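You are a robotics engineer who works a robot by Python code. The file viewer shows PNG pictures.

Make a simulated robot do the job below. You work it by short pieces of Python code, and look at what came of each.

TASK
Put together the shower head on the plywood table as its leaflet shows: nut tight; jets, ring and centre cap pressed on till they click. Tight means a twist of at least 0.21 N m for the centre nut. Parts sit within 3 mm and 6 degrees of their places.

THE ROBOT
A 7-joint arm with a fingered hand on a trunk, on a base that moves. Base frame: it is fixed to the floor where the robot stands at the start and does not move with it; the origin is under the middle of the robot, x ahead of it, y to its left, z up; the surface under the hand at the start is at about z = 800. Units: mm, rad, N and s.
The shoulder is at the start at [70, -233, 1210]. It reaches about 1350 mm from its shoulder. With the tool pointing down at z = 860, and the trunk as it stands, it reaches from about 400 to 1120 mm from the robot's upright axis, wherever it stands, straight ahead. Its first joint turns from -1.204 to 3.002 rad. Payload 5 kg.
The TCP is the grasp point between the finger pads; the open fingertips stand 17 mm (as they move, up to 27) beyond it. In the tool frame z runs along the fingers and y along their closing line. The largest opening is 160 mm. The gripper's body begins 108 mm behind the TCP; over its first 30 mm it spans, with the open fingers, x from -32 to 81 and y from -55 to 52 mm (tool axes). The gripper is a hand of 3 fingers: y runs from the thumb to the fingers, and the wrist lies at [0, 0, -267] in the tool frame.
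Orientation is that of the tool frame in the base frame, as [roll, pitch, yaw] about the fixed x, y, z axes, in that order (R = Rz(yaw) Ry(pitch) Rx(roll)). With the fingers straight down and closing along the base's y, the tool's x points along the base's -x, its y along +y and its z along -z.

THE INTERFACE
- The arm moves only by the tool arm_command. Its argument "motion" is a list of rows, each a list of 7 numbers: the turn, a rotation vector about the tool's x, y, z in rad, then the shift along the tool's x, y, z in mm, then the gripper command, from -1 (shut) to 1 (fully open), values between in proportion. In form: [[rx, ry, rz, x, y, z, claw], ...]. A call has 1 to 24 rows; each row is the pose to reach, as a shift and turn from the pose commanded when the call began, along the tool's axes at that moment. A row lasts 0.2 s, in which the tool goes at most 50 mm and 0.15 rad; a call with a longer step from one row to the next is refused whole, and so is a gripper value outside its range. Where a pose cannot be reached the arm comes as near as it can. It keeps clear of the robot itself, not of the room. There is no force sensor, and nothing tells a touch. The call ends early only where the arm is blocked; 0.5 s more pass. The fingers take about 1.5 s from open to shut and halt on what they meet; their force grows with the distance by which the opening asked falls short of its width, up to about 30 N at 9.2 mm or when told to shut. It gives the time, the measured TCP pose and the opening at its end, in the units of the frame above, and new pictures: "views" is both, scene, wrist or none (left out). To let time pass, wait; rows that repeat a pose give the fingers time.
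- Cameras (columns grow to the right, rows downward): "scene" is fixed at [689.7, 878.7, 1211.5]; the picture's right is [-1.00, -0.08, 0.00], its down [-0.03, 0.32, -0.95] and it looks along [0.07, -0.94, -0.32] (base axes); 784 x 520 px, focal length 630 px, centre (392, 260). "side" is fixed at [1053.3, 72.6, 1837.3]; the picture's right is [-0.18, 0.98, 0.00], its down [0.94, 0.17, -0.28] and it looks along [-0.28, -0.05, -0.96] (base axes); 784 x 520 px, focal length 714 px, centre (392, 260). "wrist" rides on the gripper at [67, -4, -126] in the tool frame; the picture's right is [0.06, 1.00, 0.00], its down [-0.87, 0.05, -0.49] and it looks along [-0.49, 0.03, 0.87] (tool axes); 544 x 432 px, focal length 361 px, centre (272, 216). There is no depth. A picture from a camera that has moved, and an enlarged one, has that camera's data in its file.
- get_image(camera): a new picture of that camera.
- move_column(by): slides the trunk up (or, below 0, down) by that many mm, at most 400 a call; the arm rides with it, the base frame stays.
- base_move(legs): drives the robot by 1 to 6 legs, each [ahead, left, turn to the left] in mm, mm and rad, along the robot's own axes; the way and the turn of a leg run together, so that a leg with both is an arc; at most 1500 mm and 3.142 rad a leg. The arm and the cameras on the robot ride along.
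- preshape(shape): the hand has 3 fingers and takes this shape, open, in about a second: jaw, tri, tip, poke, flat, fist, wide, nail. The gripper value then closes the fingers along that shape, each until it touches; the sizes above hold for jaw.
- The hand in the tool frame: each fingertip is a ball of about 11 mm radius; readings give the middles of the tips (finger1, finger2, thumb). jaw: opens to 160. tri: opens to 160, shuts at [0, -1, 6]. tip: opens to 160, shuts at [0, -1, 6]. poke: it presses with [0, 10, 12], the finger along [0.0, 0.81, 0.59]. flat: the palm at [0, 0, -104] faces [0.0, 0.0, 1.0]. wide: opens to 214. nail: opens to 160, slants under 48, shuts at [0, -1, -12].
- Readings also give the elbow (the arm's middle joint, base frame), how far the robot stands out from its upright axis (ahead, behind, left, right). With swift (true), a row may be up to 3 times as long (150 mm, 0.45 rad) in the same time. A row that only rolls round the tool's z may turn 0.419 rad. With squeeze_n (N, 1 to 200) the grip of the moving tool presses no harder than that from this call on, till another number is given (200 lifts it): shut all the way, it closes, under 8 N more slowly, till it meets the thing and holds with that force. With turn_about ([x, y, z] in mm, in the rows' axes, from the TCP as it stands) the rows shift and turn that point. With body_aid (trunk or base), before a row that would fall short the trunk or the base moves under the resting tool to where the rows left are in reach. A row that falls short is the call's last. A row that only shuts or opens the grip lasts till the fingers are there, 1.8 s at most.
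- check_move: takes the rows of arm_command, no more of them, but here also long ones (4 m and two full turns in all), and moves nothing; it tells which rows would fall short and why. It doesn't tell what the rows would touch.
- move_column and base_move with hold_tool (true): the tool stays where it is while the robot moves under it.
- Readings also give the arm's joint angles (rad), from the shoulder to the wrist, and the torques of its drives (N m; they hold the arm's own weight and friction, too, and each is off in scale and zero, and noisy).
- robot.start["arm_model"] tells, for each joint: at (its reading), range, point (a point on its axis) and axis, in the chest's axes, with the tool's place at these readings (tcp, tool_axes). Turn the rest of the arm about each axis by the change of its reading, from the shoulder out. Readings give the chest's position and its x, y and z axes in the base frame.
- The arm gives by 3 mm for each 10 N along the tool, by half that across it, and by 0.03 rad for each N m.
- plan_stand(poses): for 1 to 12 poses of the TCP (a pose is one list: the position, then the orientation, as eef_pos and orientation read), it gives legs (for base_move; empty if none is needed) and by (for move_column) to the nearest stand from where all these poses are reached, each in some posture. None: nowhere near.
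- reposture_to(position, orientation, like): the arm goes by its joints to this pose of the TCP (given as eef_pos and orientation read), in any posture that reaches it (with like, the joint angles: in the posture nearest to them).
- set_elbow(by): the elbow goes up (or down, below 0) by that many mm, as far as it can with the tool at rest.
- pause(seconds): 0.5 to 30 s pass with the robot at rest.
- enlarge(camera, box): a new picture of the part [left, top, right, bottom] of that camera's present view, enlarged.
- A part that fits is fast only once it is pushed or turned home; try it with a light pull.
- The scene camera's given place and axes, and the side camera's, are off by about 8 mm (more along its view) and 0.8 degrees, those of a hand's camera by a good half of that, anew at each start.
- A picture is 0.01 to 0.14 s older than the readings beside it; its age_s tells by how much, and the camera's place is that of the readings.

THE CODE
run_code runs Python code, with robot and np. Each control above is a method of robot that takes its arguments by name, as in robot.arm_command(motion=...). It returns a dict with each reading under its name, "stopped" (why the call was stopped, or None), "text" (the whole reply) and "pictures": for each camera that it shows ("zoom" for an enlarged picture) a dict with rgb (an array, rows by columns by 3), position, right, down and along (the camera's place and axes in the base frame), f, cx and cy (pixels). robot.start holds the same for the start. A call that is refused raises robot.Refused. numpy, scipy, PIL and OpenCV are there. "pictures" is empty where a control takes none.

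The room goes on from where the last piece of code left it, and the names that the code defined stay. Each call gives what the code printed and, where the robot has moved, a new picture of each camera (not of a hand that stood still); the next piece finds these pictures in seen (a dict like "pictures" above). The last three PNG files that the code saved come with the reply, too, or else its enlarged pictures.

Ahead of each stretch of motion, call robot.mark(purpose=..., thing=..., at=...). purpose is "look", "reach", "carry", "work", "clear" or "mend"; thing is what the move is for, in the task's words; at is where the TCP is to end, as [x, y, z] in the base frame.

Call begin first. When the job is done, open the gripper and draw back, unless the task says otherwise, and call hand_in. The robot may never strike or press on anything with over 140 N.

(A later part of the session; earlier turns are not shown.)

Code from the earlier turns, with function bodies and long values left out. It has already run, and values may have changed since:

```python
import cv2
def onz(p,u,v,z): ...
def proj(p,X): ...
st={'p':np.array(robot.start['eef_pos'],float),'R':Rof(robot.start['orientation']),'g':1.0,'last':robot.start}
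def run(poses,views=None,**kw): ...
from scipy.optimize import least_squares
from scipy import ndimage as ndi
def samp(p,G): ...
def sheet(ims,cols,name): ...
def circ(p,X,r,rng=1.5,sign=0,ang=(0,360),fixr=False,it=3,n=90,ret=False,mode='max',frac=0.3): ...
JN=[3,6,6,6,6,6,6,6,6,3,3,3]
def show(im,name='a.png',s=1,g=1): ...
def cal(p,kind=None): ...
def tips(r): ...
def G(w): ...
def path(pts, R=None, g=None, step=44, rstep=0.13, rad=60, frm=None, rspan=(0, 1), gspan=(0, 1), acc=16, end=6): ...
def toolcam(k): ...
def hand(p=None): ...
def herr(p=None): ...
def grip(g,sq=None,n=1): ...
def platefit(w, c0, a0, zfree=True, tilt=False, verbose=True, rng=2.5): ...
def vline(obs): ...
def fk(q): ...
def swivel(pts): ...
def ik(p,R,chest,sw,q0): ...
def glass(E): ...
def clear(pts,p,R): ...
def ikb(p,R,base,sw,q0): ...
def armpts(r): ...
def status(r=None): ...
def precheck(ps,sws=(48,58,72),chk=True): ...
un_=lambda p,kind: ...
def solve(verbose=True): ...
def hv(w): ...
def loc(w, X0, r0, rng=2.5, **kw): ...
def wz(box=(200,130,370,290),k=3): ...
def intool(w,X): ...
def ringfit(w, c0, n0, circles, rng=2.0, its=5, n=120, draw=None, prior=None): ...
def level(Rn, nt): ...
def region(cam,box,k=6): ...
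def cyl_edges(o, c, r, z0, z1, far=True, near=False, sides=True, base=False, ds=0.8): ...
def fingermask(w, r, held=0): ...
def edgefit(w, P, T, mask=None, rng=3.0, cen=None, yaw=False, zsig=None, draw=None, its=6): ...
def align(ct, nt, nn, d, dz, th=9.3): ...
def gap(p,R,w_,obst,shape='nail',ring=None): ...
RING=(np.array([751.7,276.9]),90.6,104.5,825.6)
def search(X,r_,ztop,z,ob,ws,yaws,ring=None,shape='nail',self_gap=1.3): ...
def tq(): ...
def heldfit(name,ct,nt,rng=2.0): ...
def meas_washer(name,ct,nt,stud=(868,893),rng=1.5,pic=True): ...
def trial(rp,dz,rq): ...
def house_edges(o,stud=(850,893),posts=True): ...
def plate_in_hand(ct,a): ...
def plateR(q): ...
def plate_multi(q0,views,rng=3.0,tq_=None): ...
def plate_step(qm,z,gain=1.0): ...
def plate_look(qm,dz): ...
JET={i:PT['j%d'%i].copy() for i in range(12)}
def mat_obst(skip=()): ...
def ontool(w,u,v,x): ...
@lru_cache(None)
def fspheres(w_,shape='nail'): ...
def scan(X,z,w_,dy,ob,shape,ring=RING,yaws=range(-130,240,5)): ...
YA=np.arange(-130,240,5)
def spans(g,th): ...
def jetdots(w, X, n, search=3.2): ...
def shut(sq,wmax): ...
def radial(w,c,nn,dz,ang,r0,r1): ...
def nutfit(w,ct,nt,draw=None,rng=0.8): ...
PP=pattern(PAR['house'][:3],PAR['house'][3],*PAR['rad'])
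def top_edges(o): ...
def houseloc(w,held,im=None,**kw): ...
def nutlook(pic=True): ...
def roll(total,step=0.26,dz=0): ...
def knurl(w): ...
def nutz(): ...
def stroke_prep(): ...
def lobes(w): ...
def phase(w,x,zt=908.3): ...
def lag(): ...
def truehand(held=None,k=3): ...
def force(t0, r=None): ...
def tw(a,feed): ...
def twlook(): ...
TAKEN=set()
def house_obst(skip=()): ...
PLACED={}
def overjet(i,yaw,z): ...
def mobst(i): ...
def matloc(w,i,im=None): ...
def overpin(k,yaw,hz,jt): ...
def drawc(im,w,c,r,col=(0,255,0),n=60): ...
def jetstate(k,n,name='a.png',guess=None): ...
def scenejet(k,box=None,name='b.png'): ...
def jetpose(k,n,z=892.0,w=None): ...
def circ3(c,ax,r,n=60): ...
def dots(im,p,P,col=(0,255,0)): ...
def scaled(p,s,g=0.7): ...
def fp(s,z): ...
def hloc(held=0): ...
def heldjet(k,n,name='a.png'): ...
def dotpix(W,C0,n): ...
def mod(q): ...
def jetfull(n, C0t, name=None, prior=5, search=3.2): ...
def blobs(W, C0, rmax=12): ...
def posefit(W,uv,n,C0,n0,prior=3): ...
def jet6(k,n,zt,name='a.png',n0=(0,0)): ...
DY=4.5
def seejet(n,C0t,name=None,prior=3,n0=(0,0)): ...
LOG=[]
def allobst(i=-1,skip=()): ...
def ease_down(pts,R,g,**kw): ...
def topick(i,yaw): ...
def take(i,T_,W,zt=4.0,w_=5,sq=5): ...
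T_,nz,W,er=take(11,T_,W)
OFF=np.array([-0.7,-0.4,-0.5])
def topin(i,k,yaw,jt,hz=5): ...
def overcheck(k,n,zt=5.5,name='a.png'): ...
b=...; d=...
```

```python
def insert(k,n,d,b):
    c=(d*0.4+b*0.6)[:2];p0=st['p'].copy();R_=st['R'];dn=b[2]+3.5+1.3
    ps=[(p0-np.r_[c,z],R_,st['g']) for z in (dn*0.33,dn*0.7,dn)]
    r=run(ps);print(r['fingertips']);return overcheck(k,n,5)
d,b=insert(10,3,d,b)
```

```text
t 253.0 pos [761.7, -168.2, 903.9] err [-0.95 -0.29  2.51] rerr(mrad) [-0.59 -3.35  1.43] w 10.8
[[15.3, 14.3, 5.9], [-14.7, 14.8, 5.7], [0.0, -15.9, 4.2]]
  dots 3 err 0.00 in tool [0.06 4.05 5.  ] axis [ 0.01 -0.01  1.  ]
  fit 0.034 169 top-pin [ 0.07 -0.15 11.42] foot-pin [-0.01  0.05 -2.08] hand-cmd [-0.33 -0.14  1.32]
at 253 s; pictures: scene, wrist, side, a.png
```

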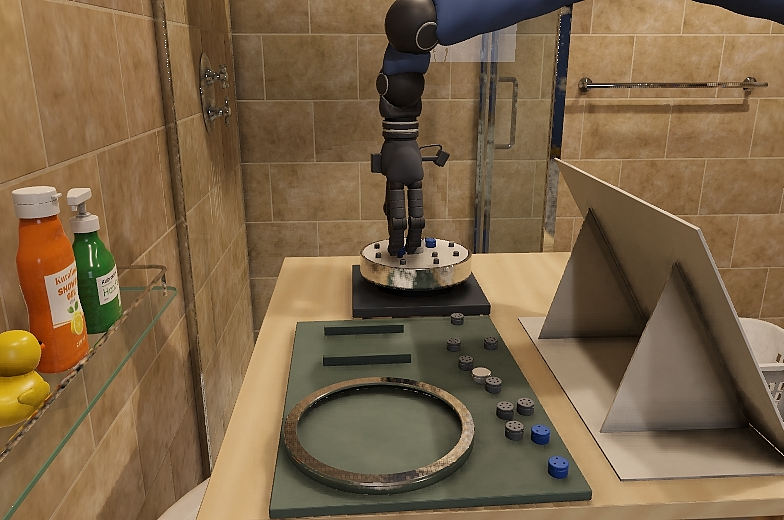

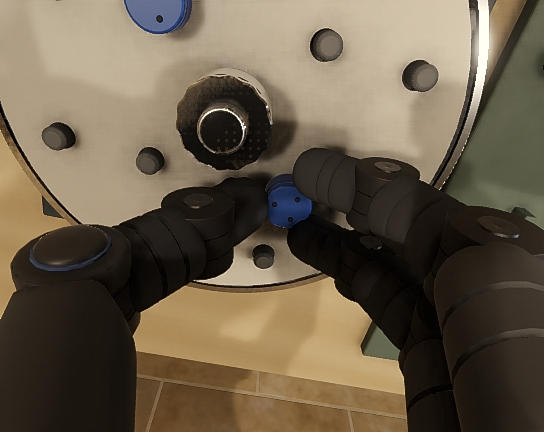

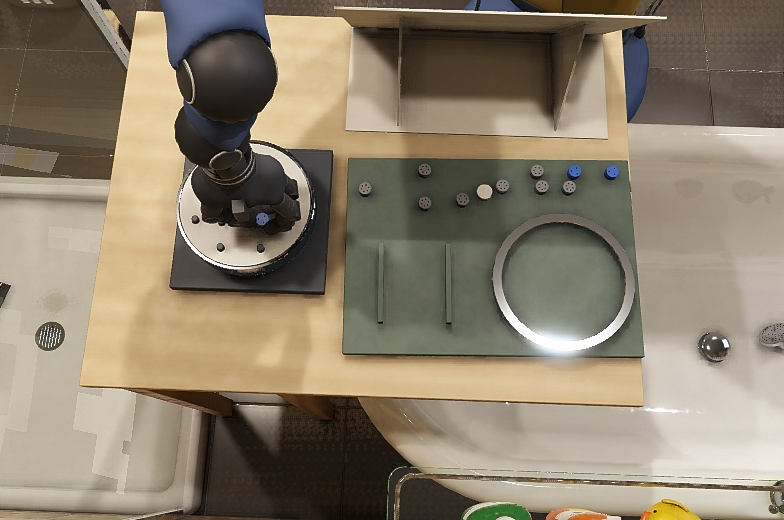

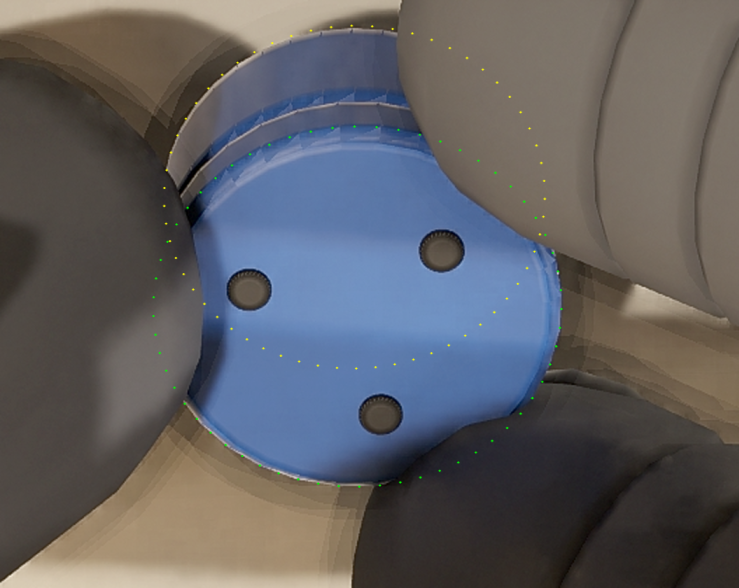

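```python
def press(k,n,more=2.5,off=(-0.5,-0.2)):
    p0=st['p']-[0,0,more];R_=st['R']
    pp=np.r_[PP[k][:2]-off,906.6]-R_@[0,-6,0]
    robot.mark(purpose='work',thing=('blue' if n==3 else 'grey')+' jet',at=[float(v) for v in pp])
    mid=lambda a,z:np.r_[p0[:2]*(1-a)+pp[:2]*a,pp[2]+z]
    ps=([(p0,R_,st['g'])] if more>0 else [])+[(p0,R_,G(17)),(p0+[0,0,7],R_,G(17)),(mid(0.1,8),R_,G(17)),(mid(0.55,11),R_,G(12)),(mid(0.95,10.5),R_,-1),(mid(1,9),R_,-1)]
    r=run(ps[:2 if more>0 else 1]);r=run(ps[2 if more>0 else 1:],squeeze_n=200)
    if r['grip_width']>2: print('fingers not shut',r['fingertips']);return None
    t0=tq();r=run([(mid(1,z),R_,-1) for z in (4.5,0,-4,-7)])
    w,x,un,e=hloc((np.array([0,-6,20.]),15));h=un(hv(w)[0]);print('  pressed: hand',h.round(2),'-cmd',(h-st['p']).round(2),'F',force(t0).round(1),r['fingertips'])
    return pp
def regrip(k,n,pp,off=(-0.5,-0.2)):
    R_=st['R'];pg=np.r_[PP[k][:2]-off,895.4]-R_@[0,4,0]
    mid=lambda a,z:np.r_[pp[:2]*(1-a)+pg[:2]*a,z]
    r=run([(mid(0,pp[2]-1),R_,-1),(mid(0.05,pp[2]+4),R_,G(8)),(mid(0.6,pp[2]+5),R_,G(18)),(mid(1,pp[2]+1),R_,G(18)),(pg+[0,0,4],R_,G(18)),(pg,R_,G(18))])
    d,b=overcheck(k,n,5);return pg,d
pp=press(10,3)
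if pp is not None: pg,d=regrip(10,3,pp)
```

```text
t 254.0 pos [763.0, -168.1, 899.7] err [ 0.35 -0.19  0.81] rerr(mrad) [-0.89 -2.4   2.43] w 15.7
t 255.5 pos [759.1, -159.1, 916.8] err [-0.47 -0.91  1.2 ] rerr(mrad) [-0.58 -3.35  2.43] w 0.0
t 256.6 pos [759.3, -159.0, 907.6] err [-0.27 -0.81  8.  ] rerr(mrad) [-3.44 -4.27  0.43] w 0.0
  pressed: hand [ 759.96 -159.41  905.88] -cmd [ 0.39 -1.22  6.28] F [-0.4 -1.1 14.3] [[15.6, 4.3, 4.6], [-15.8, 4.1, 5.2], [1.0, -3.3, 1.9]]
t 258.1 pos [764.2, -168.0, 898.1] err [ 1.54 -0.3   2.7 ] rerr(mrad) [-3.11 -2.06  0.43] w 16.6
  dots 3 err 0.00 in tool [0.73 5.01 5.17] axis [ 0. -0.  1.]
  fit 0.036 160 top-pin [0.08 0.05 5.03] foot-pin [ 0.05  0.08 -8.47] hand-cmd [ 0.59 -0.85  1.11]
at 258 s; pictures: scene, wrist, side, a.png
```

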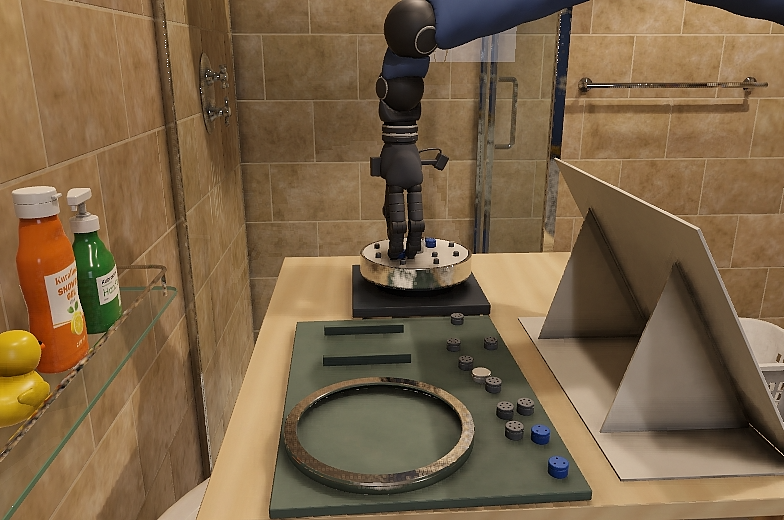

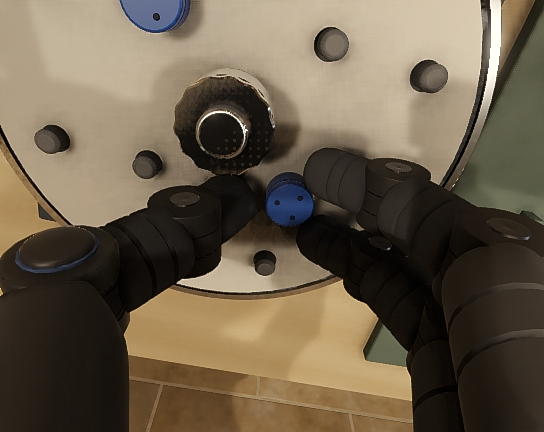

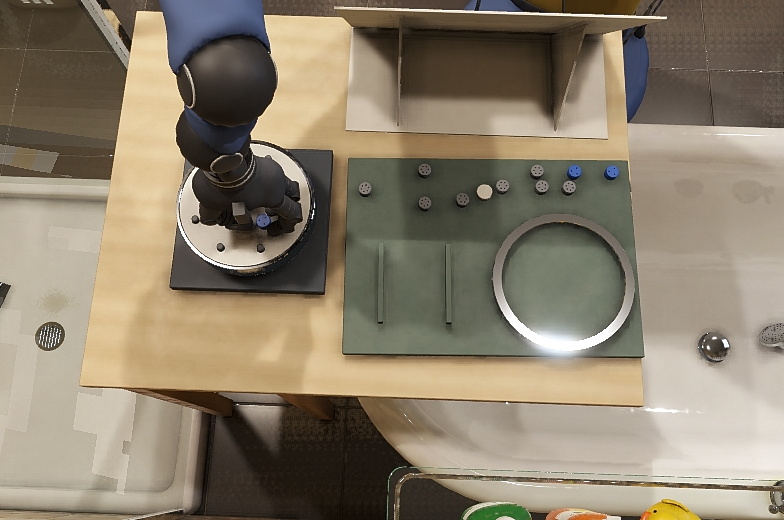

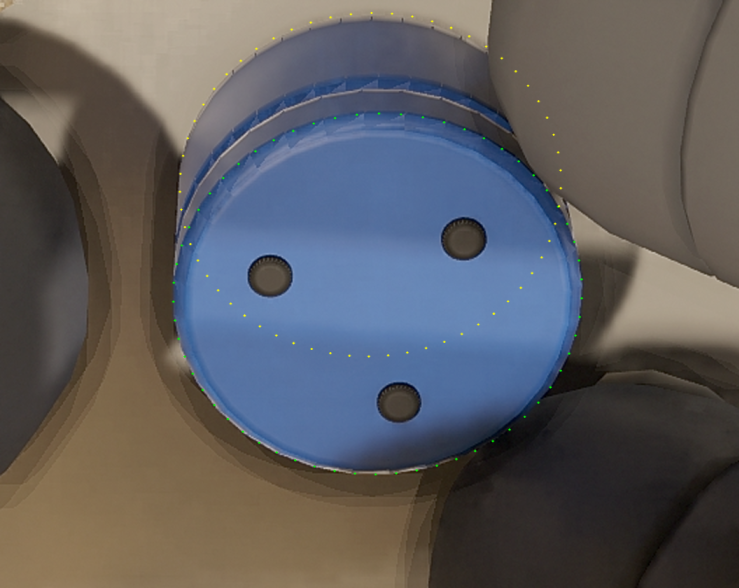

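```python
def pull(k,n,pg,up=5.5):
    R_=st['R'];r=grip(G(6),4);print(r['fingertips']);t0=tq()
    r=run([(pg+[0,0,up*0.55],R_,G(6)),(pg+[0,0,up],R_,G(6))]);print(r['fingertips'],'F',force(t0).round(1))
    d,b=overcheck(k,n,7,None)
    return d
def letgo(k,n,pg):
    R_=st['R'];robot.mark(purpose='clear',thing=('blue' if n==3 else 'grey')+' jet',at=[float(v) for v in pg+[0,0,2]])
    r=run([(pg+[0,0,2],R_,G(6)),(pg+[0,0,2],R_,G(18))])
    d,b=overcheck(k,n,6.5)
    if d is not None and abs(d[2]-5.1)<0.7: PLACED[k]=np.r_[PP[k][:2],891.4];print('SEATED',k)
d=pull(10,3,pg)
```

```text
t 259.0 pos [763.3, -168.6, 896.5] err [ 0.64 -0.9   1.1 ] rerr(mrad) [-4.99  0.47  3.44] w 8.1
[[15.6, 12.7, 5.1], [-15.0, 12.4, 5.0], [0.4, -12.6, 4.9]]
t 259.8 pos [763.3, -167.6, 900.2] err [ 0.64  0.1  -0.7 ] rerr(mrad) [-3.41 -1.12  3.43] w 6.5
[[14.1, 12.5, 5.4], [-15.1, 11.6, 6.9], [-0.2, -11.6, 2.9]] F [-1.9  1.4 -2.2]
  dots 3 err 49.71 in tool [ 13.67   3.5  -14.94] axis [-0. -0.  1.]
  fit 0.024 169 top-pin [-11.63  -5.76  28.18] foot-pin [-11.63  -5.76  14.68] hand-cmd [ 0.68 -1.23 -1.35]
at 260 s; pictures: scene, wrist, side, 1989_zoom.png, 1990_zoom.png, 1993_zoom.png
```

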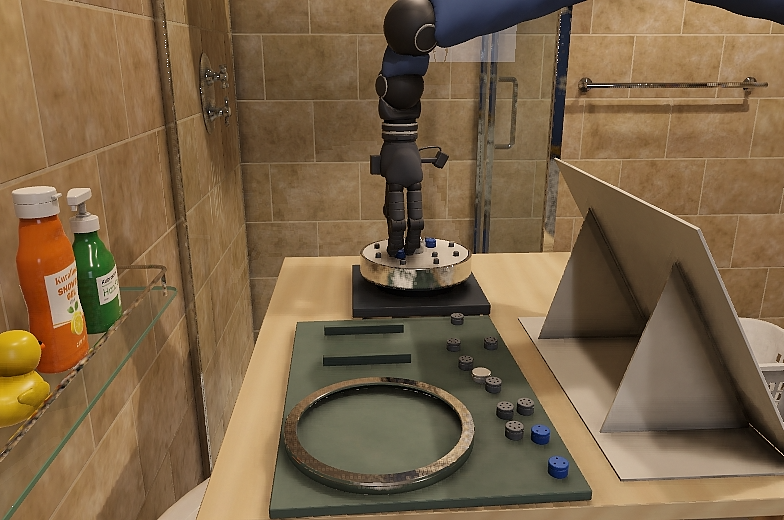

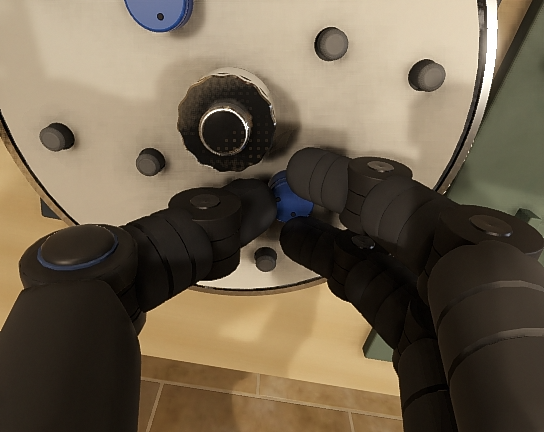

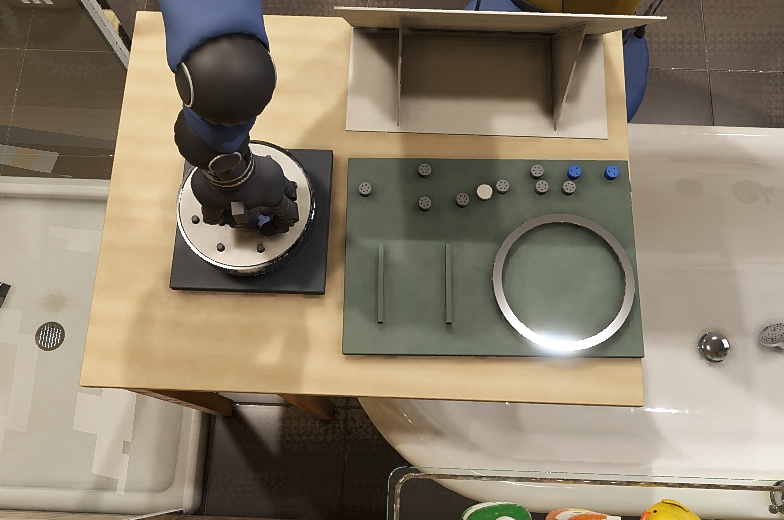

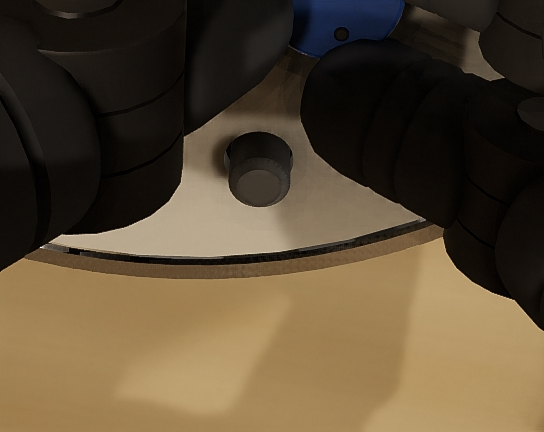

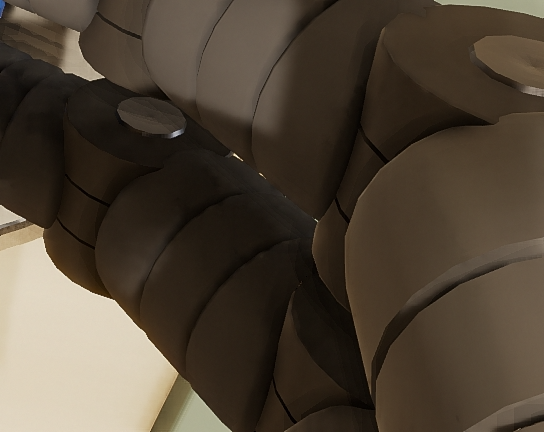

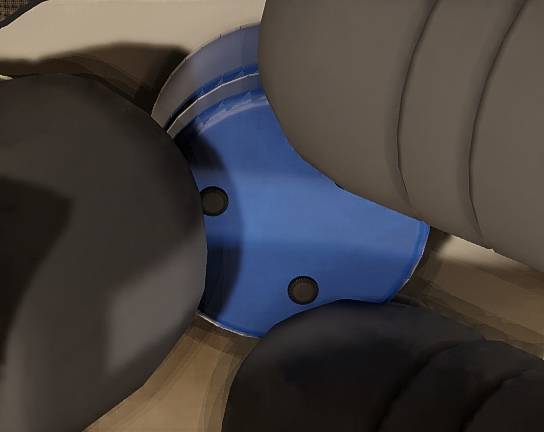

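```python
def stayed(k,n):
    w,x,un,e=hloc((np.array([0,4.5,14]),14));sh=PP[k]-un(PP[k]);C0=np.r_[PP[k][:2],891.4]+sh
    u=proj(w,C0[None])[0]/3+[70,0]
    W=scaled(cal(region('wrist',(u[0]-44,u[1]-36,u[0]+44,u[1]+34),6)),2,0.7);bl=blobs(W,C0,8.5)
    bl=bl[bl[:,2]>max(0.3,0.6*bl[:,2].max())][:n];uv=proj(W,np.array([circ(W,onz(W,u_,v_,C0[2]),1.1,0.5,sign=1,mode='max',n=24)[0] for u_,v_,s_ in bl]))
    def res(z):
        P=np.array([onz(W,u_,v_,C0[2]+z) for u_,v_ in uv])-C0;an=np.arctan2(P[:,1],P[:,0]);ph=np.angle(np.exp(1j*n*an).mean())/n
        a=ph+np.round((an-ph)/(2*np.pi/n))*2*np.pi/n;return np.linalg.norm(P[:,:2]-5.51*np.stack([np.cos(a),np.sin(a)],1),axis=1)
    zs=np.arange(-2,7,0.1);c=[np.minimum(res(z),1).mean() for z in zs];z=zs[int(np.argmin(c))];h=un(hv(w)[0])
    print('  under pull: jet up by %.1f (%d dots, misfit %.2f); hand z %.1f, -cmd %.1f'%(z,len(uv),min(c),h[2],h[2]-st['p'][2]))
    LOG.append(cv2.resize(W['rgb'],None,fx=0.4,fy=0.4,interpolation=cv2.INTER_AREA));return z
def pull(k,n,pg,up=5.5):
    R_=st['R'];r=grip(G(6),4);print(r['fingertips']);t0=tq()
    r=run([(pg+[0,0,up*0.55],R_,G(6)),(pg+[0,0,up],R_,G(6))]);print(r['fingertips'],'F',force(t0).round(1))
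    return stayed(k,n)
z=stayed(10,3);show(LOG[-1],'a.png')
```

```text
under pull: jet up by 1.8 (3 dots, misfit 0.79); hand z 899.6, -cmd -1.3
at 260 s; pictures: a.png
```

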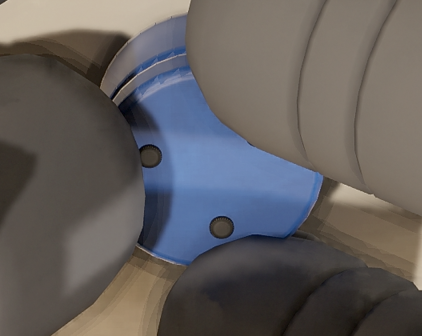

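```python
def gooddots(W,C0,n,rmax):
    bl=blobs(W,C0,rmax);out=[]
    for u_,v_,s_ in bl:
        if s_<0.25: continue
        c,r_,e=circ(W,onz(W,u_,v_,C0[2]),1.1,0.5,sign=1,mode='max',n=24)
        col=samp(W,c[None]+[[0,0,0]])[0]
        if abs(r_-1.1)<0.16 and e<0.045: out.append((c,s_,r_,e))
    return out[:n]
def stayed(k,n):
    w,x,un,e=hloc((np.array([0,4.5,14]),14));sh=PP[k]-un(PP[k]);C0=np.r_[PP[k][:2],891.4]+sh
    u=proj(w,C0[None])[0]/3+[70,0]
    W=scaled(cal(region('wrist',(u[0]-44,u[1]-36,u[0]+44,u[1]+34),6)),2,0.7);gd=gooddots(W,C0,n,8.5);h=un(hv(w)[0])
    LOG.append(cv2.resize(W['rgb'],None,fx=0.4,fy=0.4,interpolation=cv2.INTER_AREA))
    if len(gd)<2: print('  too few dots',gd);return None
    uv=proj(W,np.array([g[0] for g in gd]))
    def res(z):
        P=np.array([onz(W,u_,v_,C0[2]+z) for u_,v_ in uv])-C0;an=np.arctan2(P[:,1],P[:,0]);ph=np.angle(np.exp(1j*n*an).mean())/n
        a=ph+np.round((an-ph)/(2*np.pi/n))*2*np.pi/n;return np.linalg.norm(P[:,:2]-5.51*np.stack([np.cos(a),np.sin(a)],1),axis=1)
    zs=np.arange(-2,7,0.1);c=[res(z).mean() for z in zs];z=zs[int(np.argmin(c))]
    print('  under pull: jet up by %.1f (%d dots, misfit %.2f); hand z %.1f, -cmd %.1f'%(z,len(uv),min(c),h[2],h[2]-st['p'][2]),[np.round(g[1:],2).tolist() for g in gd])
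    return z
z=stayed(10,3);scenejet(10);
```

```text
too few dots [(array([ 764.68, -160.93,  891.37]), np.float64(0.6479649543762207), np.float64(1.1484605024070107), 0.03548456717027826)]
at 260 s; pictures: b.png
```

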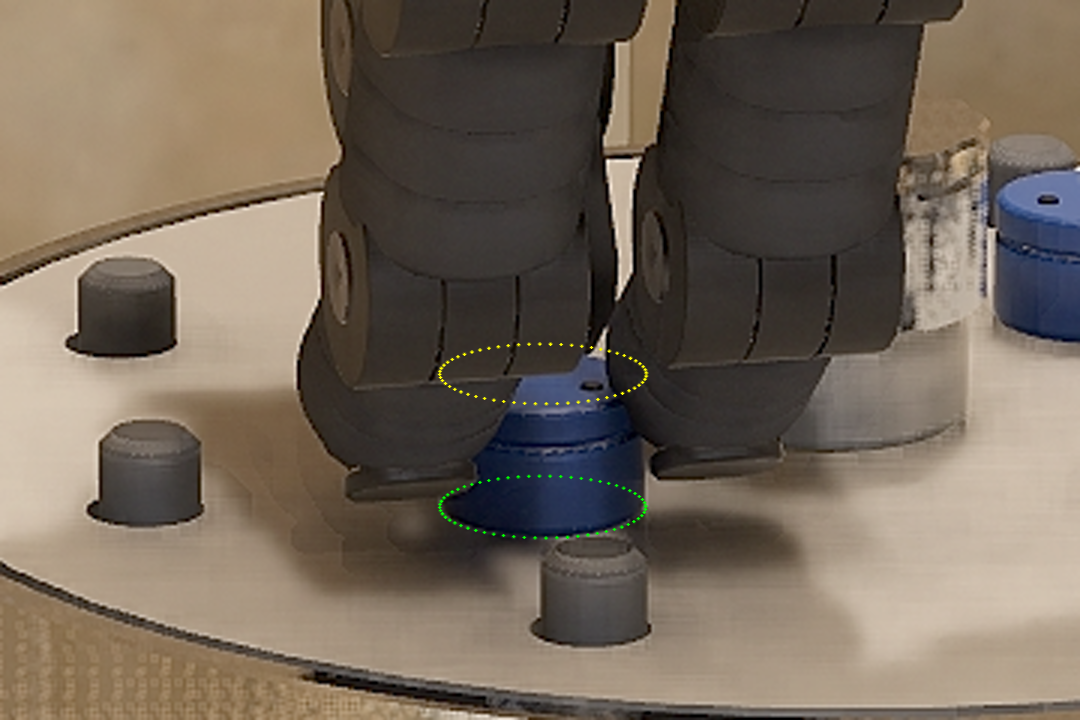

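```python
def dotscore(W,C0):
    sc=W['f']/((C0-W['position'])@W['along']);g=np.log(W['rgb'].astype('f4').max(-1)+15)
    r=1.1*sc;k=int(r*2.2);yy,xx=np.mgrid[-k:k+1,-k:k+1];rr=np.hypot(xx,yy/0.87)
    inner=(rr<r*0.85).astype('f4');gi=cv2.filter2D(g,-1,inner/inner.sum());th=np.arctan2(yy,xx);sec=[]
    for t in np.arange(8)*np.pi/4:
        m=((rr>r*1.25)&(rr<r*1.6)&(np.cos(th-t)>np.cos(np.pi/8))).astype('f4');sec.append(cv2.filter2D(g,-1,m/m.sum()))
    return np.sort(np.stack(sec),0)[1]-gi
def stayed(k,n):
    w,x,un,e=hloc((np.array([0,4.5,14]),14));sh=PP[k]-un(PP[k]);C0=np.r_[PP[k][:2],891.4]+sh
    u=proj(w,C0[None])[0]/3+[70,0]
    W=scaled(cal(region('wrist',(u[0]-44,u[1]-36,u[0]+44,u[1]+34),6)),2,0.7);s=np.maximum(ndi.maximum_filter(dotscore(W,C0),9),0);h=un(hv(w)[0]);best=(0,0,0)
    for z in np.arange(-1.5,7,0.15):
        for ph in np.arange(0,2*np.pi/n,0.02):
            a=ph+np.arange(n)*2*np.pi/n;uv=proj(W,C0+np.stack([5.51*np.cos(a),5.51*np.sin(a),0*a+z],1))-0.5
            v=ndi.map_coordinates(s,[uv[:,1],uv[:,0]],order=1,mode='nearest')
            if (v**2).sum()>best[0]: best=((v**2).sum(),z,v.round(2),uv)
    im=W['rgb'].copy()
    for u in best[3]: cv2.circle(im,(int(u[0]),int(u[1])),8,(255,0,0),-1)
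    dots(im,W,circ3(C0-[0,0,0.7],np.array([0,0,1.]),10));dots(im,W,circ3(C0-[0,0,13],np.array([0,0,1.]),10),(255,255,0))
    LOG.append(cv2.resize(im,None,fx=0.4,fy=0.4,interpolation=cv2.INTER_AREA))
    print('  under pull: jet up by %.1f'%best[1],best[2],'hand z %.1f, -cmd %.1f'%(h[2],h[2]-st['p'][2]));return best[1]
z=stayed(10,3)
def release(k,n):
    robot.mark(purpose='clear',thing=('blue' if n==3 else 'grey')+' jet',at=[float(v) for v in st['p']+[0,0,40]])
    r=run([(st['p']-[0,0,1],st['R'],G(17))]);PLACED[k]=np.r_[PP[k][:2],891.4];return r
if z<1:
    release(10,3)
    if topick(10,-2): T_,nz,W,er=seejet(3,[0,DY,22],None,prior=300)
sheet(LOG[-2:],2,'a.png')
```

```text
under pull: jet up by -0.2 [0.55 0.02 0.18] hand z 899.6, -cmd -1.3
t 260.7 pos [763.8, -167.7, 900.5] err [ 1.14 -0.    0.6 ] rerr(mrad) [-3.41 -1.12  3.43] w 14.3
gaps [8, 23, 43, 51, 64, 92, 99, 99, 96, 89, 83, 78, 72, 62, 35, 17, 12] | at the jet 8.8
17 rows; min clear glass/board [[174.0, 36.0], [150.0, 36.0], [126.0, 36.0]] every row is in reach
t 265.3 pos [564.2, 325.3, 847.3] err [-0.91 -1.93 -2.2 ] rerr(mrad) [-0.59  0.02  3.31] w 20.9
swivel 66 elbow [481.1, -66.4, 1354.1] clear glass 342 board 51 q [1.852, 0.045, -1.883, 1.878, -1.206, 0.175, 1.607]
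  dots 3 err 0.09 in tool [ 0.18  5.53 21.98] axis [0. 0. 1.]
at 265 s; pictures: scene, wrist, side, a.png
```

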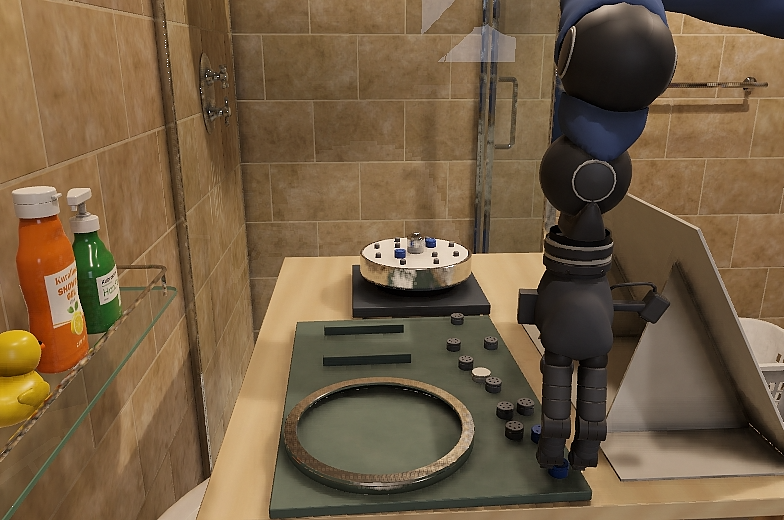

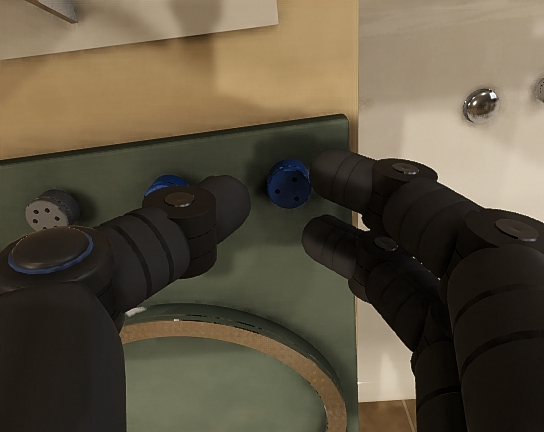

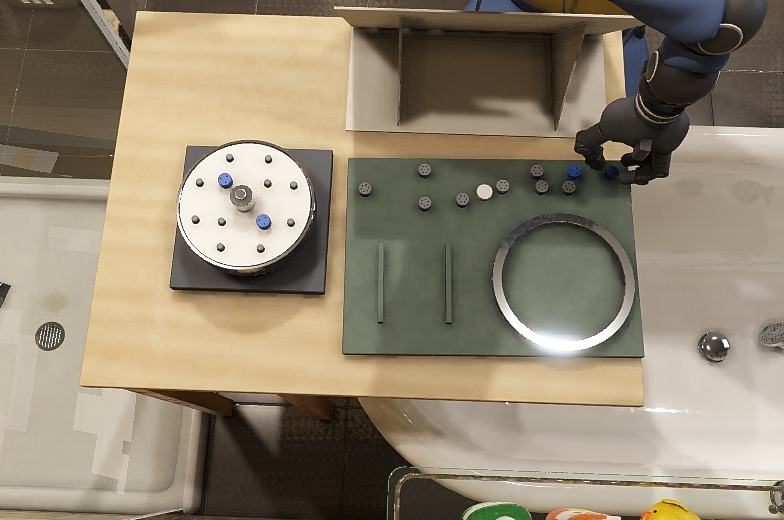

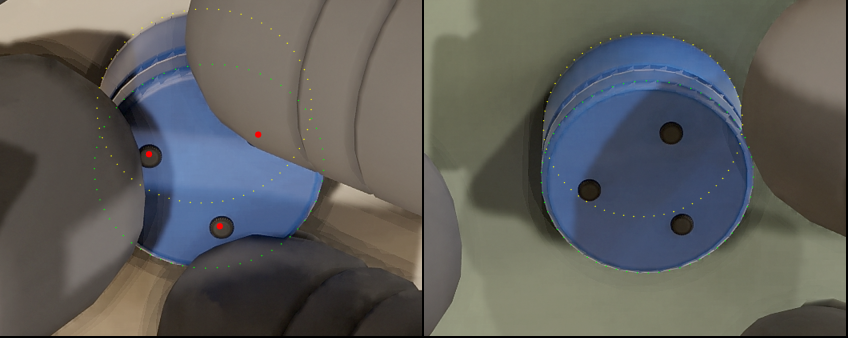

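```python
def held_ok(T_,nz,W,er):
    r=st['last'];return T_ is not None and er<1.5 and nz[2]>0.985 and 3.5<r['grip_width']<14.5 and 3<intool(W,T_)[2]<7.3
T_,nz,W,er=take(10,T_,W,zt=3.7)
if held_ok(T_,nz,W,er) and topin(10,9,-3,intool(W,T_)): d,b=overcheck(9,3)
sheet(LOG[-2:],2,'a.png')
```

```text
t 266.3 pos [565.8, 326.9, 831.1] err [ 0.63 -1.35 -0.12] rerr(mrad) [-0.59  0.02  3.31] w 16.3
t 267.1 pos [565.8, 326.9, 831.1] err [ 0.63 -1.35 -0.12] rerr(mrad) [-0.59  0.02  3.31] w 10.8
[[15.3, 15.7, 6.8], [-15.0, 13.7, 6.0], [0.1, -17.2, 3.8]]
  dots 3 err 0.00 in tool [1.01 3.33 4.62] axis [ 0.   -0.06  1.  ]
gaps [21, 35, 56, 66, 74, 82, 90, 97, 99, 99, 98, 66, 48, 39, 26, 11, 7, 7, 5] | at the pin 5.0
19 rows; min clear glass/board [[161.0, 32.0], [137.0, 32.0], [114.0, 32.0]] every row is in reach
t 271.5 pos [702.9, -177.8, 909.0] err [ 0.67 -1.76 -0.9 ] rerr(mrad) [-0.64 -0.97 -1.23] w 10.2
[[15.3, 15.7, 6.8], [-15.0, 13.7, 6.0], [0.1, -16.6, 4.1]]
  dots 3 err 0.00 in tool [0.84 3.56 4.97] axis [ 0.01 -0.04  1.  ]
  fit 0.043 157 top-pin [ 1.66 -1.67 16.14] foot-pin [ 1.49 -1.17  2.65] hand-cmd [ 0.78 -2.28 -2.5 ]
at 272 s; pictures: scene, wrist, side, a.png
```

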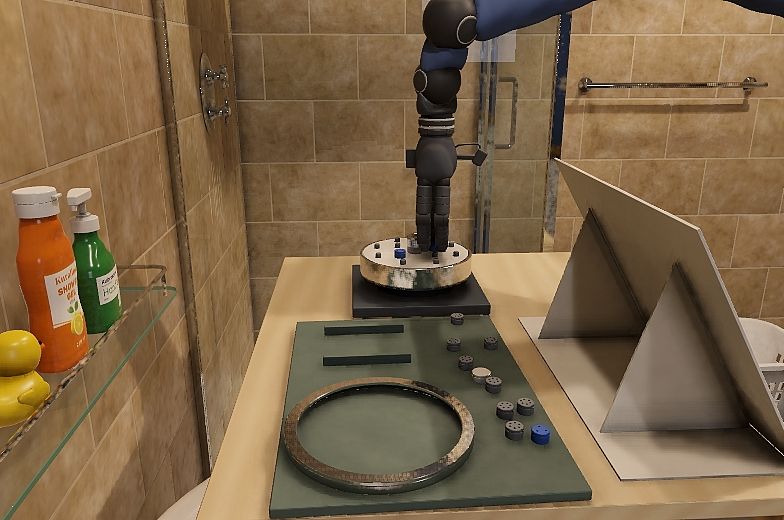

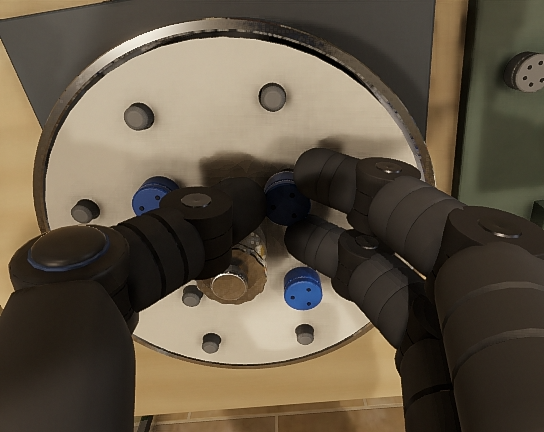

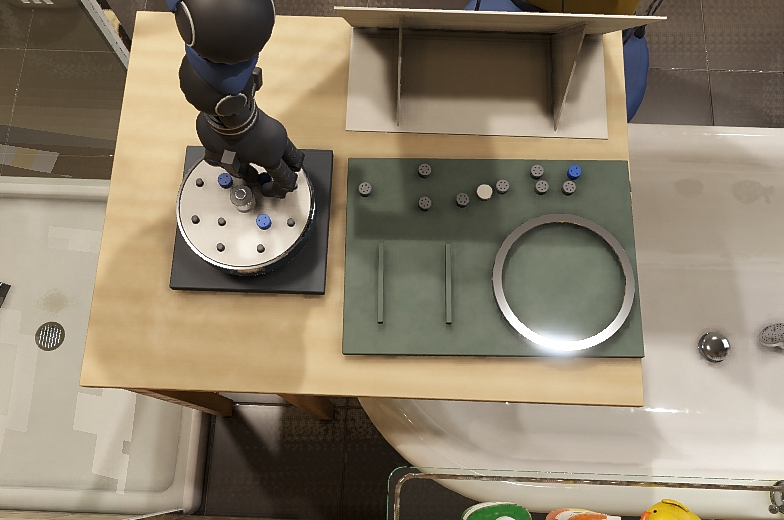

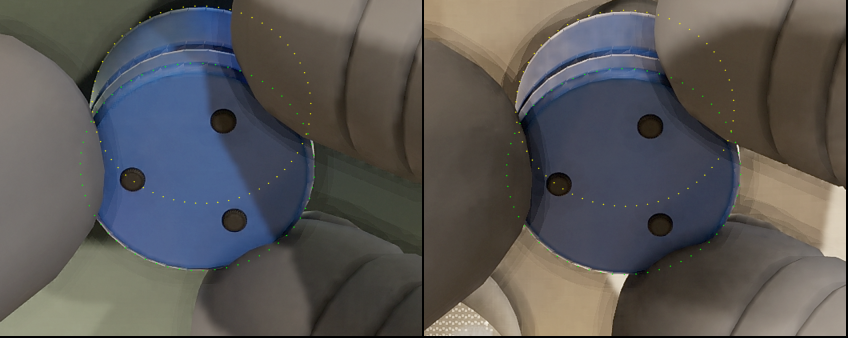

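```python
def centre(k,n,d,b):
    c=(d*0.4+b*0.6)[:2]*0.85;p0=st['p'].copy();dn=b[2]+0.5
    run([(p0-np.r_[c,dn*0.5],st['R'],st['g']),(p0-np.r_[c,dn],st['R'],st['g'])]);return overcheck(k,n,5,None)
def insert(k,n,d,b):
    c=(d*0.4+b*0.6)[:2];p0=st['p'].copy();R_=st['R'];dn=b[2]+3.4+max(0.6,1.4-HOFF[2])
    m=3 if dn>7.5 else 2
    ps=[(p0-np.r_[c,dn*(j+1)/m],R_,st['g']) for j in range(m)]
    r=run(ps);print(r['fingertips']);return overcheck(k,n,4.5,None)
def overcheck(k,n,zt=5.5,name=None):
    global HOFF
    w,x,un,e=hloc((np.array([0,4.5,zt+7]),14));T_,nz,W,er=seejet(n,[0.3,4.5,zt],name);h=un(hv(w)[0]);HOFF=h-st['p']
    if T_ is None or er>1.5: print('  no pose; hand-cmd',HOFF.round(2));return None,None
    d=un(T_)-PP[k];b=un(T_-13.5*nz)-PP[k]
    print('  fit %.3f %d'%e,'top-pin',d.round(2),'foot-pin',b.round(2),'hand-cmd',HOFF.round(2));return d,b
d,b=centre(9,3,d,b)
if d is not None and np.linalg.norm(b[:2])<1.3: d,b=insert(9,3,d,b)
sheet(LOG[-2:],2,'a.png')
```

```text
t 272.8 pos [699.9, -175.6, 907.1] err [-1.01 -0.73  0.35] rerr(mrad) [-0.64 -0.97 -1.23] w 10.2
  dots 3 err 0.00 in tool [0.91 3.57 4.99] axis [ 0.   -0.05  1.  ]
  fit 0.044 156 top-pin [-0.97  0.1  14.13] foot-pin [-1.    0.74  0.64] hand-cmd [-0.46 -1.69 -1.34]
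t 273.7 pos [702.3, -174.4, 903.2] err [0.4  0.96 3.23] rerr(mrad) [-2.53  1.14 -3.23] w 10.4
[[15.3, 15.7, 6.8], [-15.0, 13.7, 6.0], [0.1, -16.6, 4.1]]
  dots 3 err 0.01 in tool [0.86 3.84 3.97] axis [-0.05  0.09  0.99]
  fit 0.047 160 top-pin [-0.54  1.25 10.45] foot-pin [ 0.12  0.05 -2.97] hand-cmd [-1.08 -0.32  0.75]
at 274 s; pictures: scene, wrist, side, a.png
```

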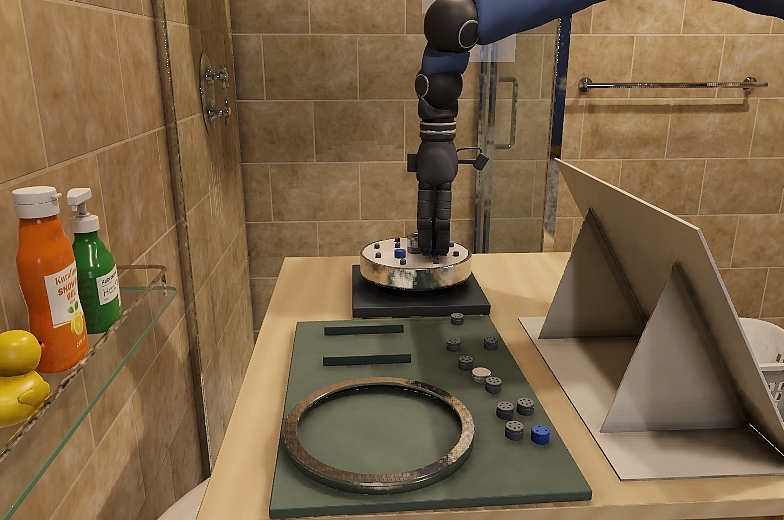

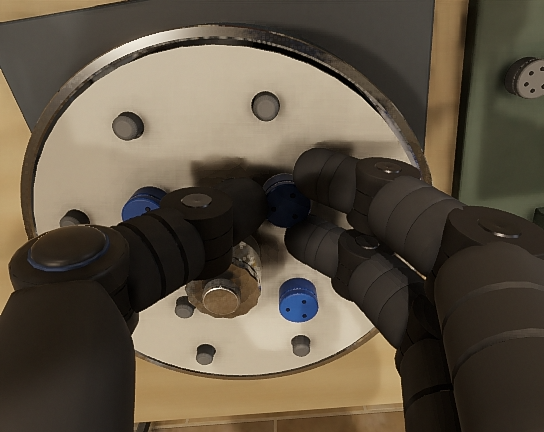

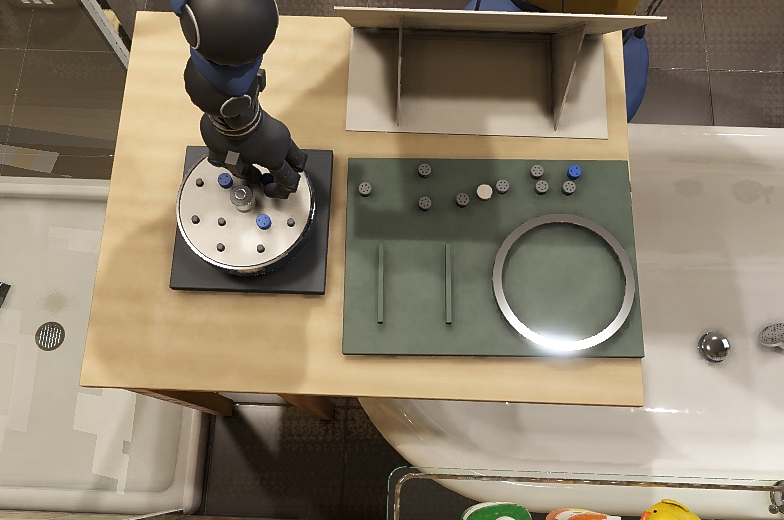

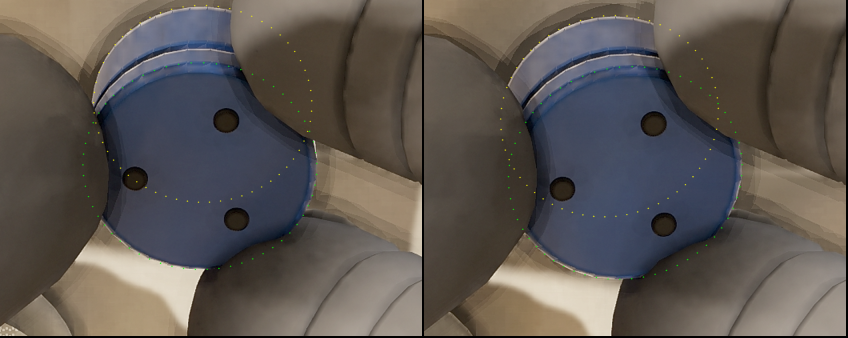

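```python
def finish(k,n,more=0):
    pp=press(k,n,more)
    if pp is None: return False
    pg,d=regrip(k,n,pp)
    if d is None or abs(d[2]-5.1)>0.8: print('NOT SEATED?');return False
    z=pull(k,n,pg)
    if z>1: print('CAME UP?');return False
    release(k,n);return True
ok=finish(9,3);sheet(LOG[-2:],2,'a.png')
```

```text
t 275.0 pos [700.9, -173.8, 900.6] err [-1.    1.56  0.63] rerr(mrad) [-2.59  0.14 -2.23] w 16.5
t 276.5 pos [701.3, -166.7, 916.8] err [-0.21  0.17  1.2 ] rerr(mrad) [-2.59  0.14 -2.23] w 0.0
t 277.5 pos [701.5, -167.5, 906.6] err [-0.01 -0.63  7.  ] rerr(mrad) [-6.69 -1.63 -5.24] w 0.0
  pressed: hand [ 702.21 -168.94  906.22] -cmd [ 0.7  -2.06  6.62] F [ 3.1 -2.7 12.4] [[15.3, 3.8, 3.7], [-14.5, 2.5, 4.1], [-0.3, -4.6, 1.7]]
t 279.2 pos [701.3, -178.3, 897.3] err [ 0.31 -1.44  1.9 ] rerr(mrad) [-4.59  0.25 -3.23] w 17.8
  dots 3 err 0.00 in tool [0.33 4.83 4.87] axis [-0. -0.  1.]
  fit 0.038 170 top-pin [0.03 0.03 5.09] foot-pin [ 0.04  0.03 -8.41] hand-cmd [-0.19 -0.99  0.87]
t 279.9 pos [701.2, -176.9, 896.9] err [ 0.21 -0.04  1.5 ] rerr(mrad) [-3.48  2.19 -3.23] w 10.4
[[15.4, 14.3, 6.1], [-14.9, 14.6, 5.5], [0.0, -14.7, 4.2]]
t 280.6 pos [701.7, -178.5, 901.7] err [ 0.71 -1.64  0.8 ] rerr(mrad) [-3.59  0.19 -2.23] w 6.9
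[[14.8, 12.8, 6.8], [-14.9, 11.5, 5.3], [-0.2, -12.5, 3.4]] F [-0.1  0.3 -3.3]
  under pull: jet up by -0.2 [0.35 0.   0.58] hand z 900.6, -cmd -0.3
t 281.6 pos [701.1, -179.0, 900.5] err [ 0.11 -2.14  0.6 ] rerr(mrad) [-3.59  0.19 -2.23] w 9.6
at 282 s; pictures: scene, wrist, side, a.png
```

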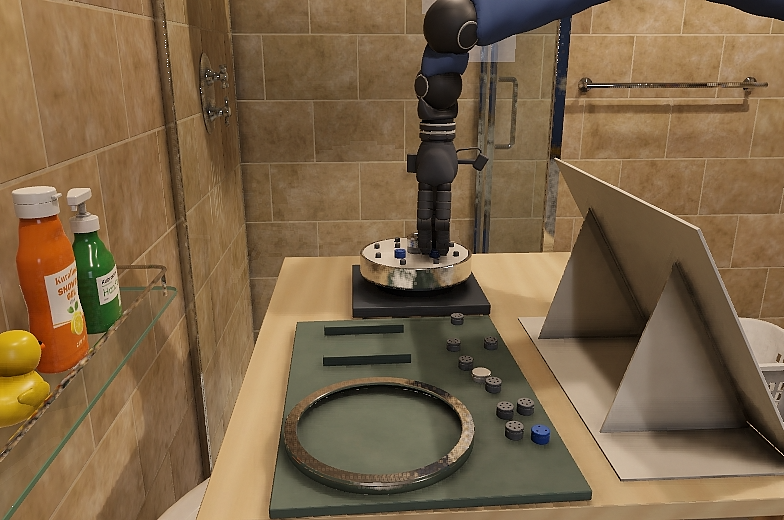

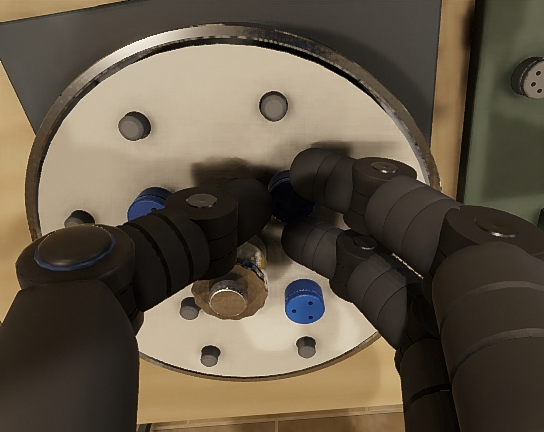

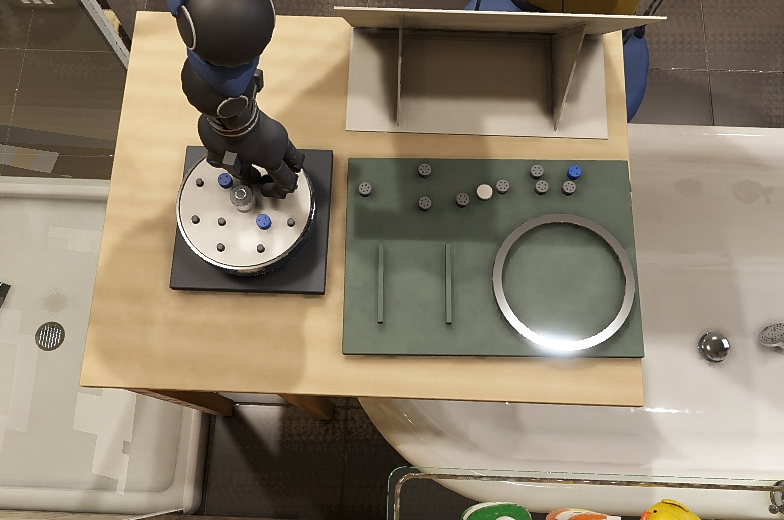

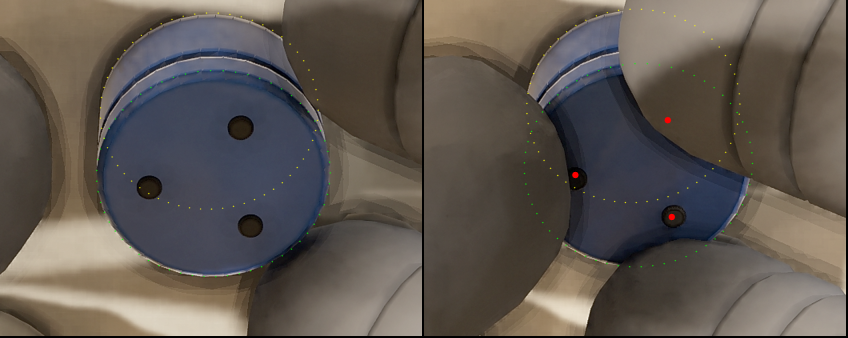

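```python
print('blue9',' '.join('%d:%.0f'%(a,b) for a,b in zip(YA,scan(JET[9],829.5,20,DY,mobst(9),'tri')) if b>4))
print('pin11',' '.join('%d:%.0f'%(a,b) for a,b in zip(YA,scan(PP[11],895.5,18,4,house_obst((11,)),'tri',None)) if b>2))
sv=(set(TAKEN),dict(PLACED));TAKEN.add(9);PLACED[11]=np.r_[PP[11][:2],891.4]
for i in range(1,9): print('grey',i,spans(scan(JET[i],829.5,20,DY,mobst(i),'tri'),7))
for k in range(8): print('pin',k,spans(scan(PP[k],895.5,18,4,house_obst((k,)),'tri',None),6.5))
TAKEN,PLACED=sv
```

```text
blue9 0:4 5:6 10:8 15:7 20:5 135:4 140:6 145:8 150:7 155:5
pin11 -75:4 -70:5 -65:4 -60:3 135:2 165:3 170:4 175:5 180:5 185:2
grey 1 -130..0(34@-65) 50..235(35@80)
grey 2 -130..-125(9@-130) -85..-75(9@-80) -35..85(28@30) 115..235(27@175)
grey 3 -130..-95(19@-125) -65..-20(14@-45) -5..35(10@15) 55..55(8@55) 95..105(9@100) 145..235(19@235)
grey 4 -90..-70(12@-80) 130..155(12@145)
grey 5 -40..-40(7@-40) 95..95(7@95)
grey 6 45..45(7@45) 180..180(8@180)
grey 7 
grey 8 55..75(11@60)
pin 0 5..45(14@25) 145..185(15@165)
pin 1 10..50(15@35) 150..190(14@170)
pin 2 -85..-45(14@-65) 55..95(15@75)
pin 3 -80..-40(15@-55) 60..100(14@80)
pin 4 -35..5(15@-15) 185..225(14@205)
pin 5 -130..-130(9@-130) -30..10(14@-10) 190..230(15@215)
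pin 6 -125..-85(15@-105) 95..135(14@115) 235..235(8@235)
pin 7 -120..-80(14@-100) 100..140(15@125)
at 282 s; pictures: none, as the robot has not moved
```

```python
def topick(i,yaw,wo=20):
    p1,R1=overjet(i,yaw,850.5);p0=st['p']
    zt=944;zm=905 if JET[i][1]>100 else 938
    pts=[np.r_[p0[:2],zt],np.r_[p1[:2],zm],p1] if JET[i][1]<100 else [np.r_[p0[:2],zt],np.r_[p0[:2]*0.55+p1[:2]*0.45,zt],np.r_[p1[:2],zm],p1]
    ps=path(pts,R1,G(wo),rad=42,rspan=(0.07,0.9),gspan=(0,0.02),acc=13)
    g=[round(gap(p,R,(g+1)*80,allobst(),'tri',RING)) for p,R,g in ps];print('gaps',g,'| at the jet %.1f'%gap(p1-[0,0,21],R1,wo,mobst(i),'tri',RING))
    if not precheck(ps) or min(g[1:])<3: print('NOT RUN');return False
    robot.mark(purpose='reach',thing=('blue' if JN[i]==3 else 'grey')+' jet',at=[float(v) for v in p1-[0,0,20]])
    r=run(ps);return not r['stopped']
def take(i,T_,W,zt=3.7,w_=5,sq=5):
    jt=intool(W,T_);R1=st['R'];p2=st['p']+R1@(jt-[0.2,DY-0.3,zt])
    robot.mark(purpose='reach',thing=('blue' if JN[i]==3 else 'grey')+' jet',at=[float(v) for v in p2])
    run([(p2+[0,0,9],R1,st['g']),(p2+[0,0,2.5],R1,st['g']),(p2,R1,G(16.5))])
    r=grip(G(w_),sq);print(r['fingertips'])
    return seejet(JN[i],[0.3,DY,5],None)
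def fetch(i,yawp,k,yawk):
    global T_,nz,W,er,d,b
    n=JN[i];d=b=None
    if not topick(i,yawp): return False
    T_,nz,W,er=seejet(n,[0,DY,23],None,prior=300)
    if T_ is None or er>2 or np.linalg.norm(intool(W,T_)-[0,DY,24])>6: print('LOOK');return False
    T_,nz,W,er=take(i,T_,W)
    if not held_ok(T_,nz,W,er): print('GRIP?');return False
    if not topin(i,k,yawk,intool(W,T_)): return False
    d,b=overcheck(k,n);return d is not None
OFF=np.array([-0.65,-0.25,-1.0])
ok=fetch(9,10,11,-70);sheet(LOG[-3:],3,'a.png')
```

```text
gaps [8, 20, 37, 45, 60, 89, 99, 97, 90, 83, 77, 71, 58, 33, 17, 13] | at the jet 7.9
16 rows; min clear glass/board [[161.0, 33.0], [137.0, 33.0], [114.0, 33.0]] every row is in reach
t 286.3 pos [574.1, 269.6, 850.3] err [-1.74 -0.44 -0.2 ] rerr(mrad) [-2.73  0.53  0.06] w 19.2
  dots 3 err 0.15 in tool [-0.45  5.12 24.03] axis [ 0. -0.  1.]
t 287.4 pos [576.7, 270.4, 830.2] err [ 0.38 -0.66  0.03] rerr(mrad) [-2.73  0.53  0.06] w 17.4
t 288.5 pos [576.9, 270.4, 830.2] err [ 0.58 -0.66  0.03] rerr(mrad) [-2.38 -1.44  0.06] w 9.3
[[14.9, 15.3, 5.8], [-15.4, 11.7, 6.2], [0.6, -15.7, 4.1]]
  dots 3 err 0.02 in tool [ 25.26   0.01 -43.58] axis [0.02 0.77 0.64]
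GRIP?
at 288 s; pictures: scene, wrist, side, a.png
```

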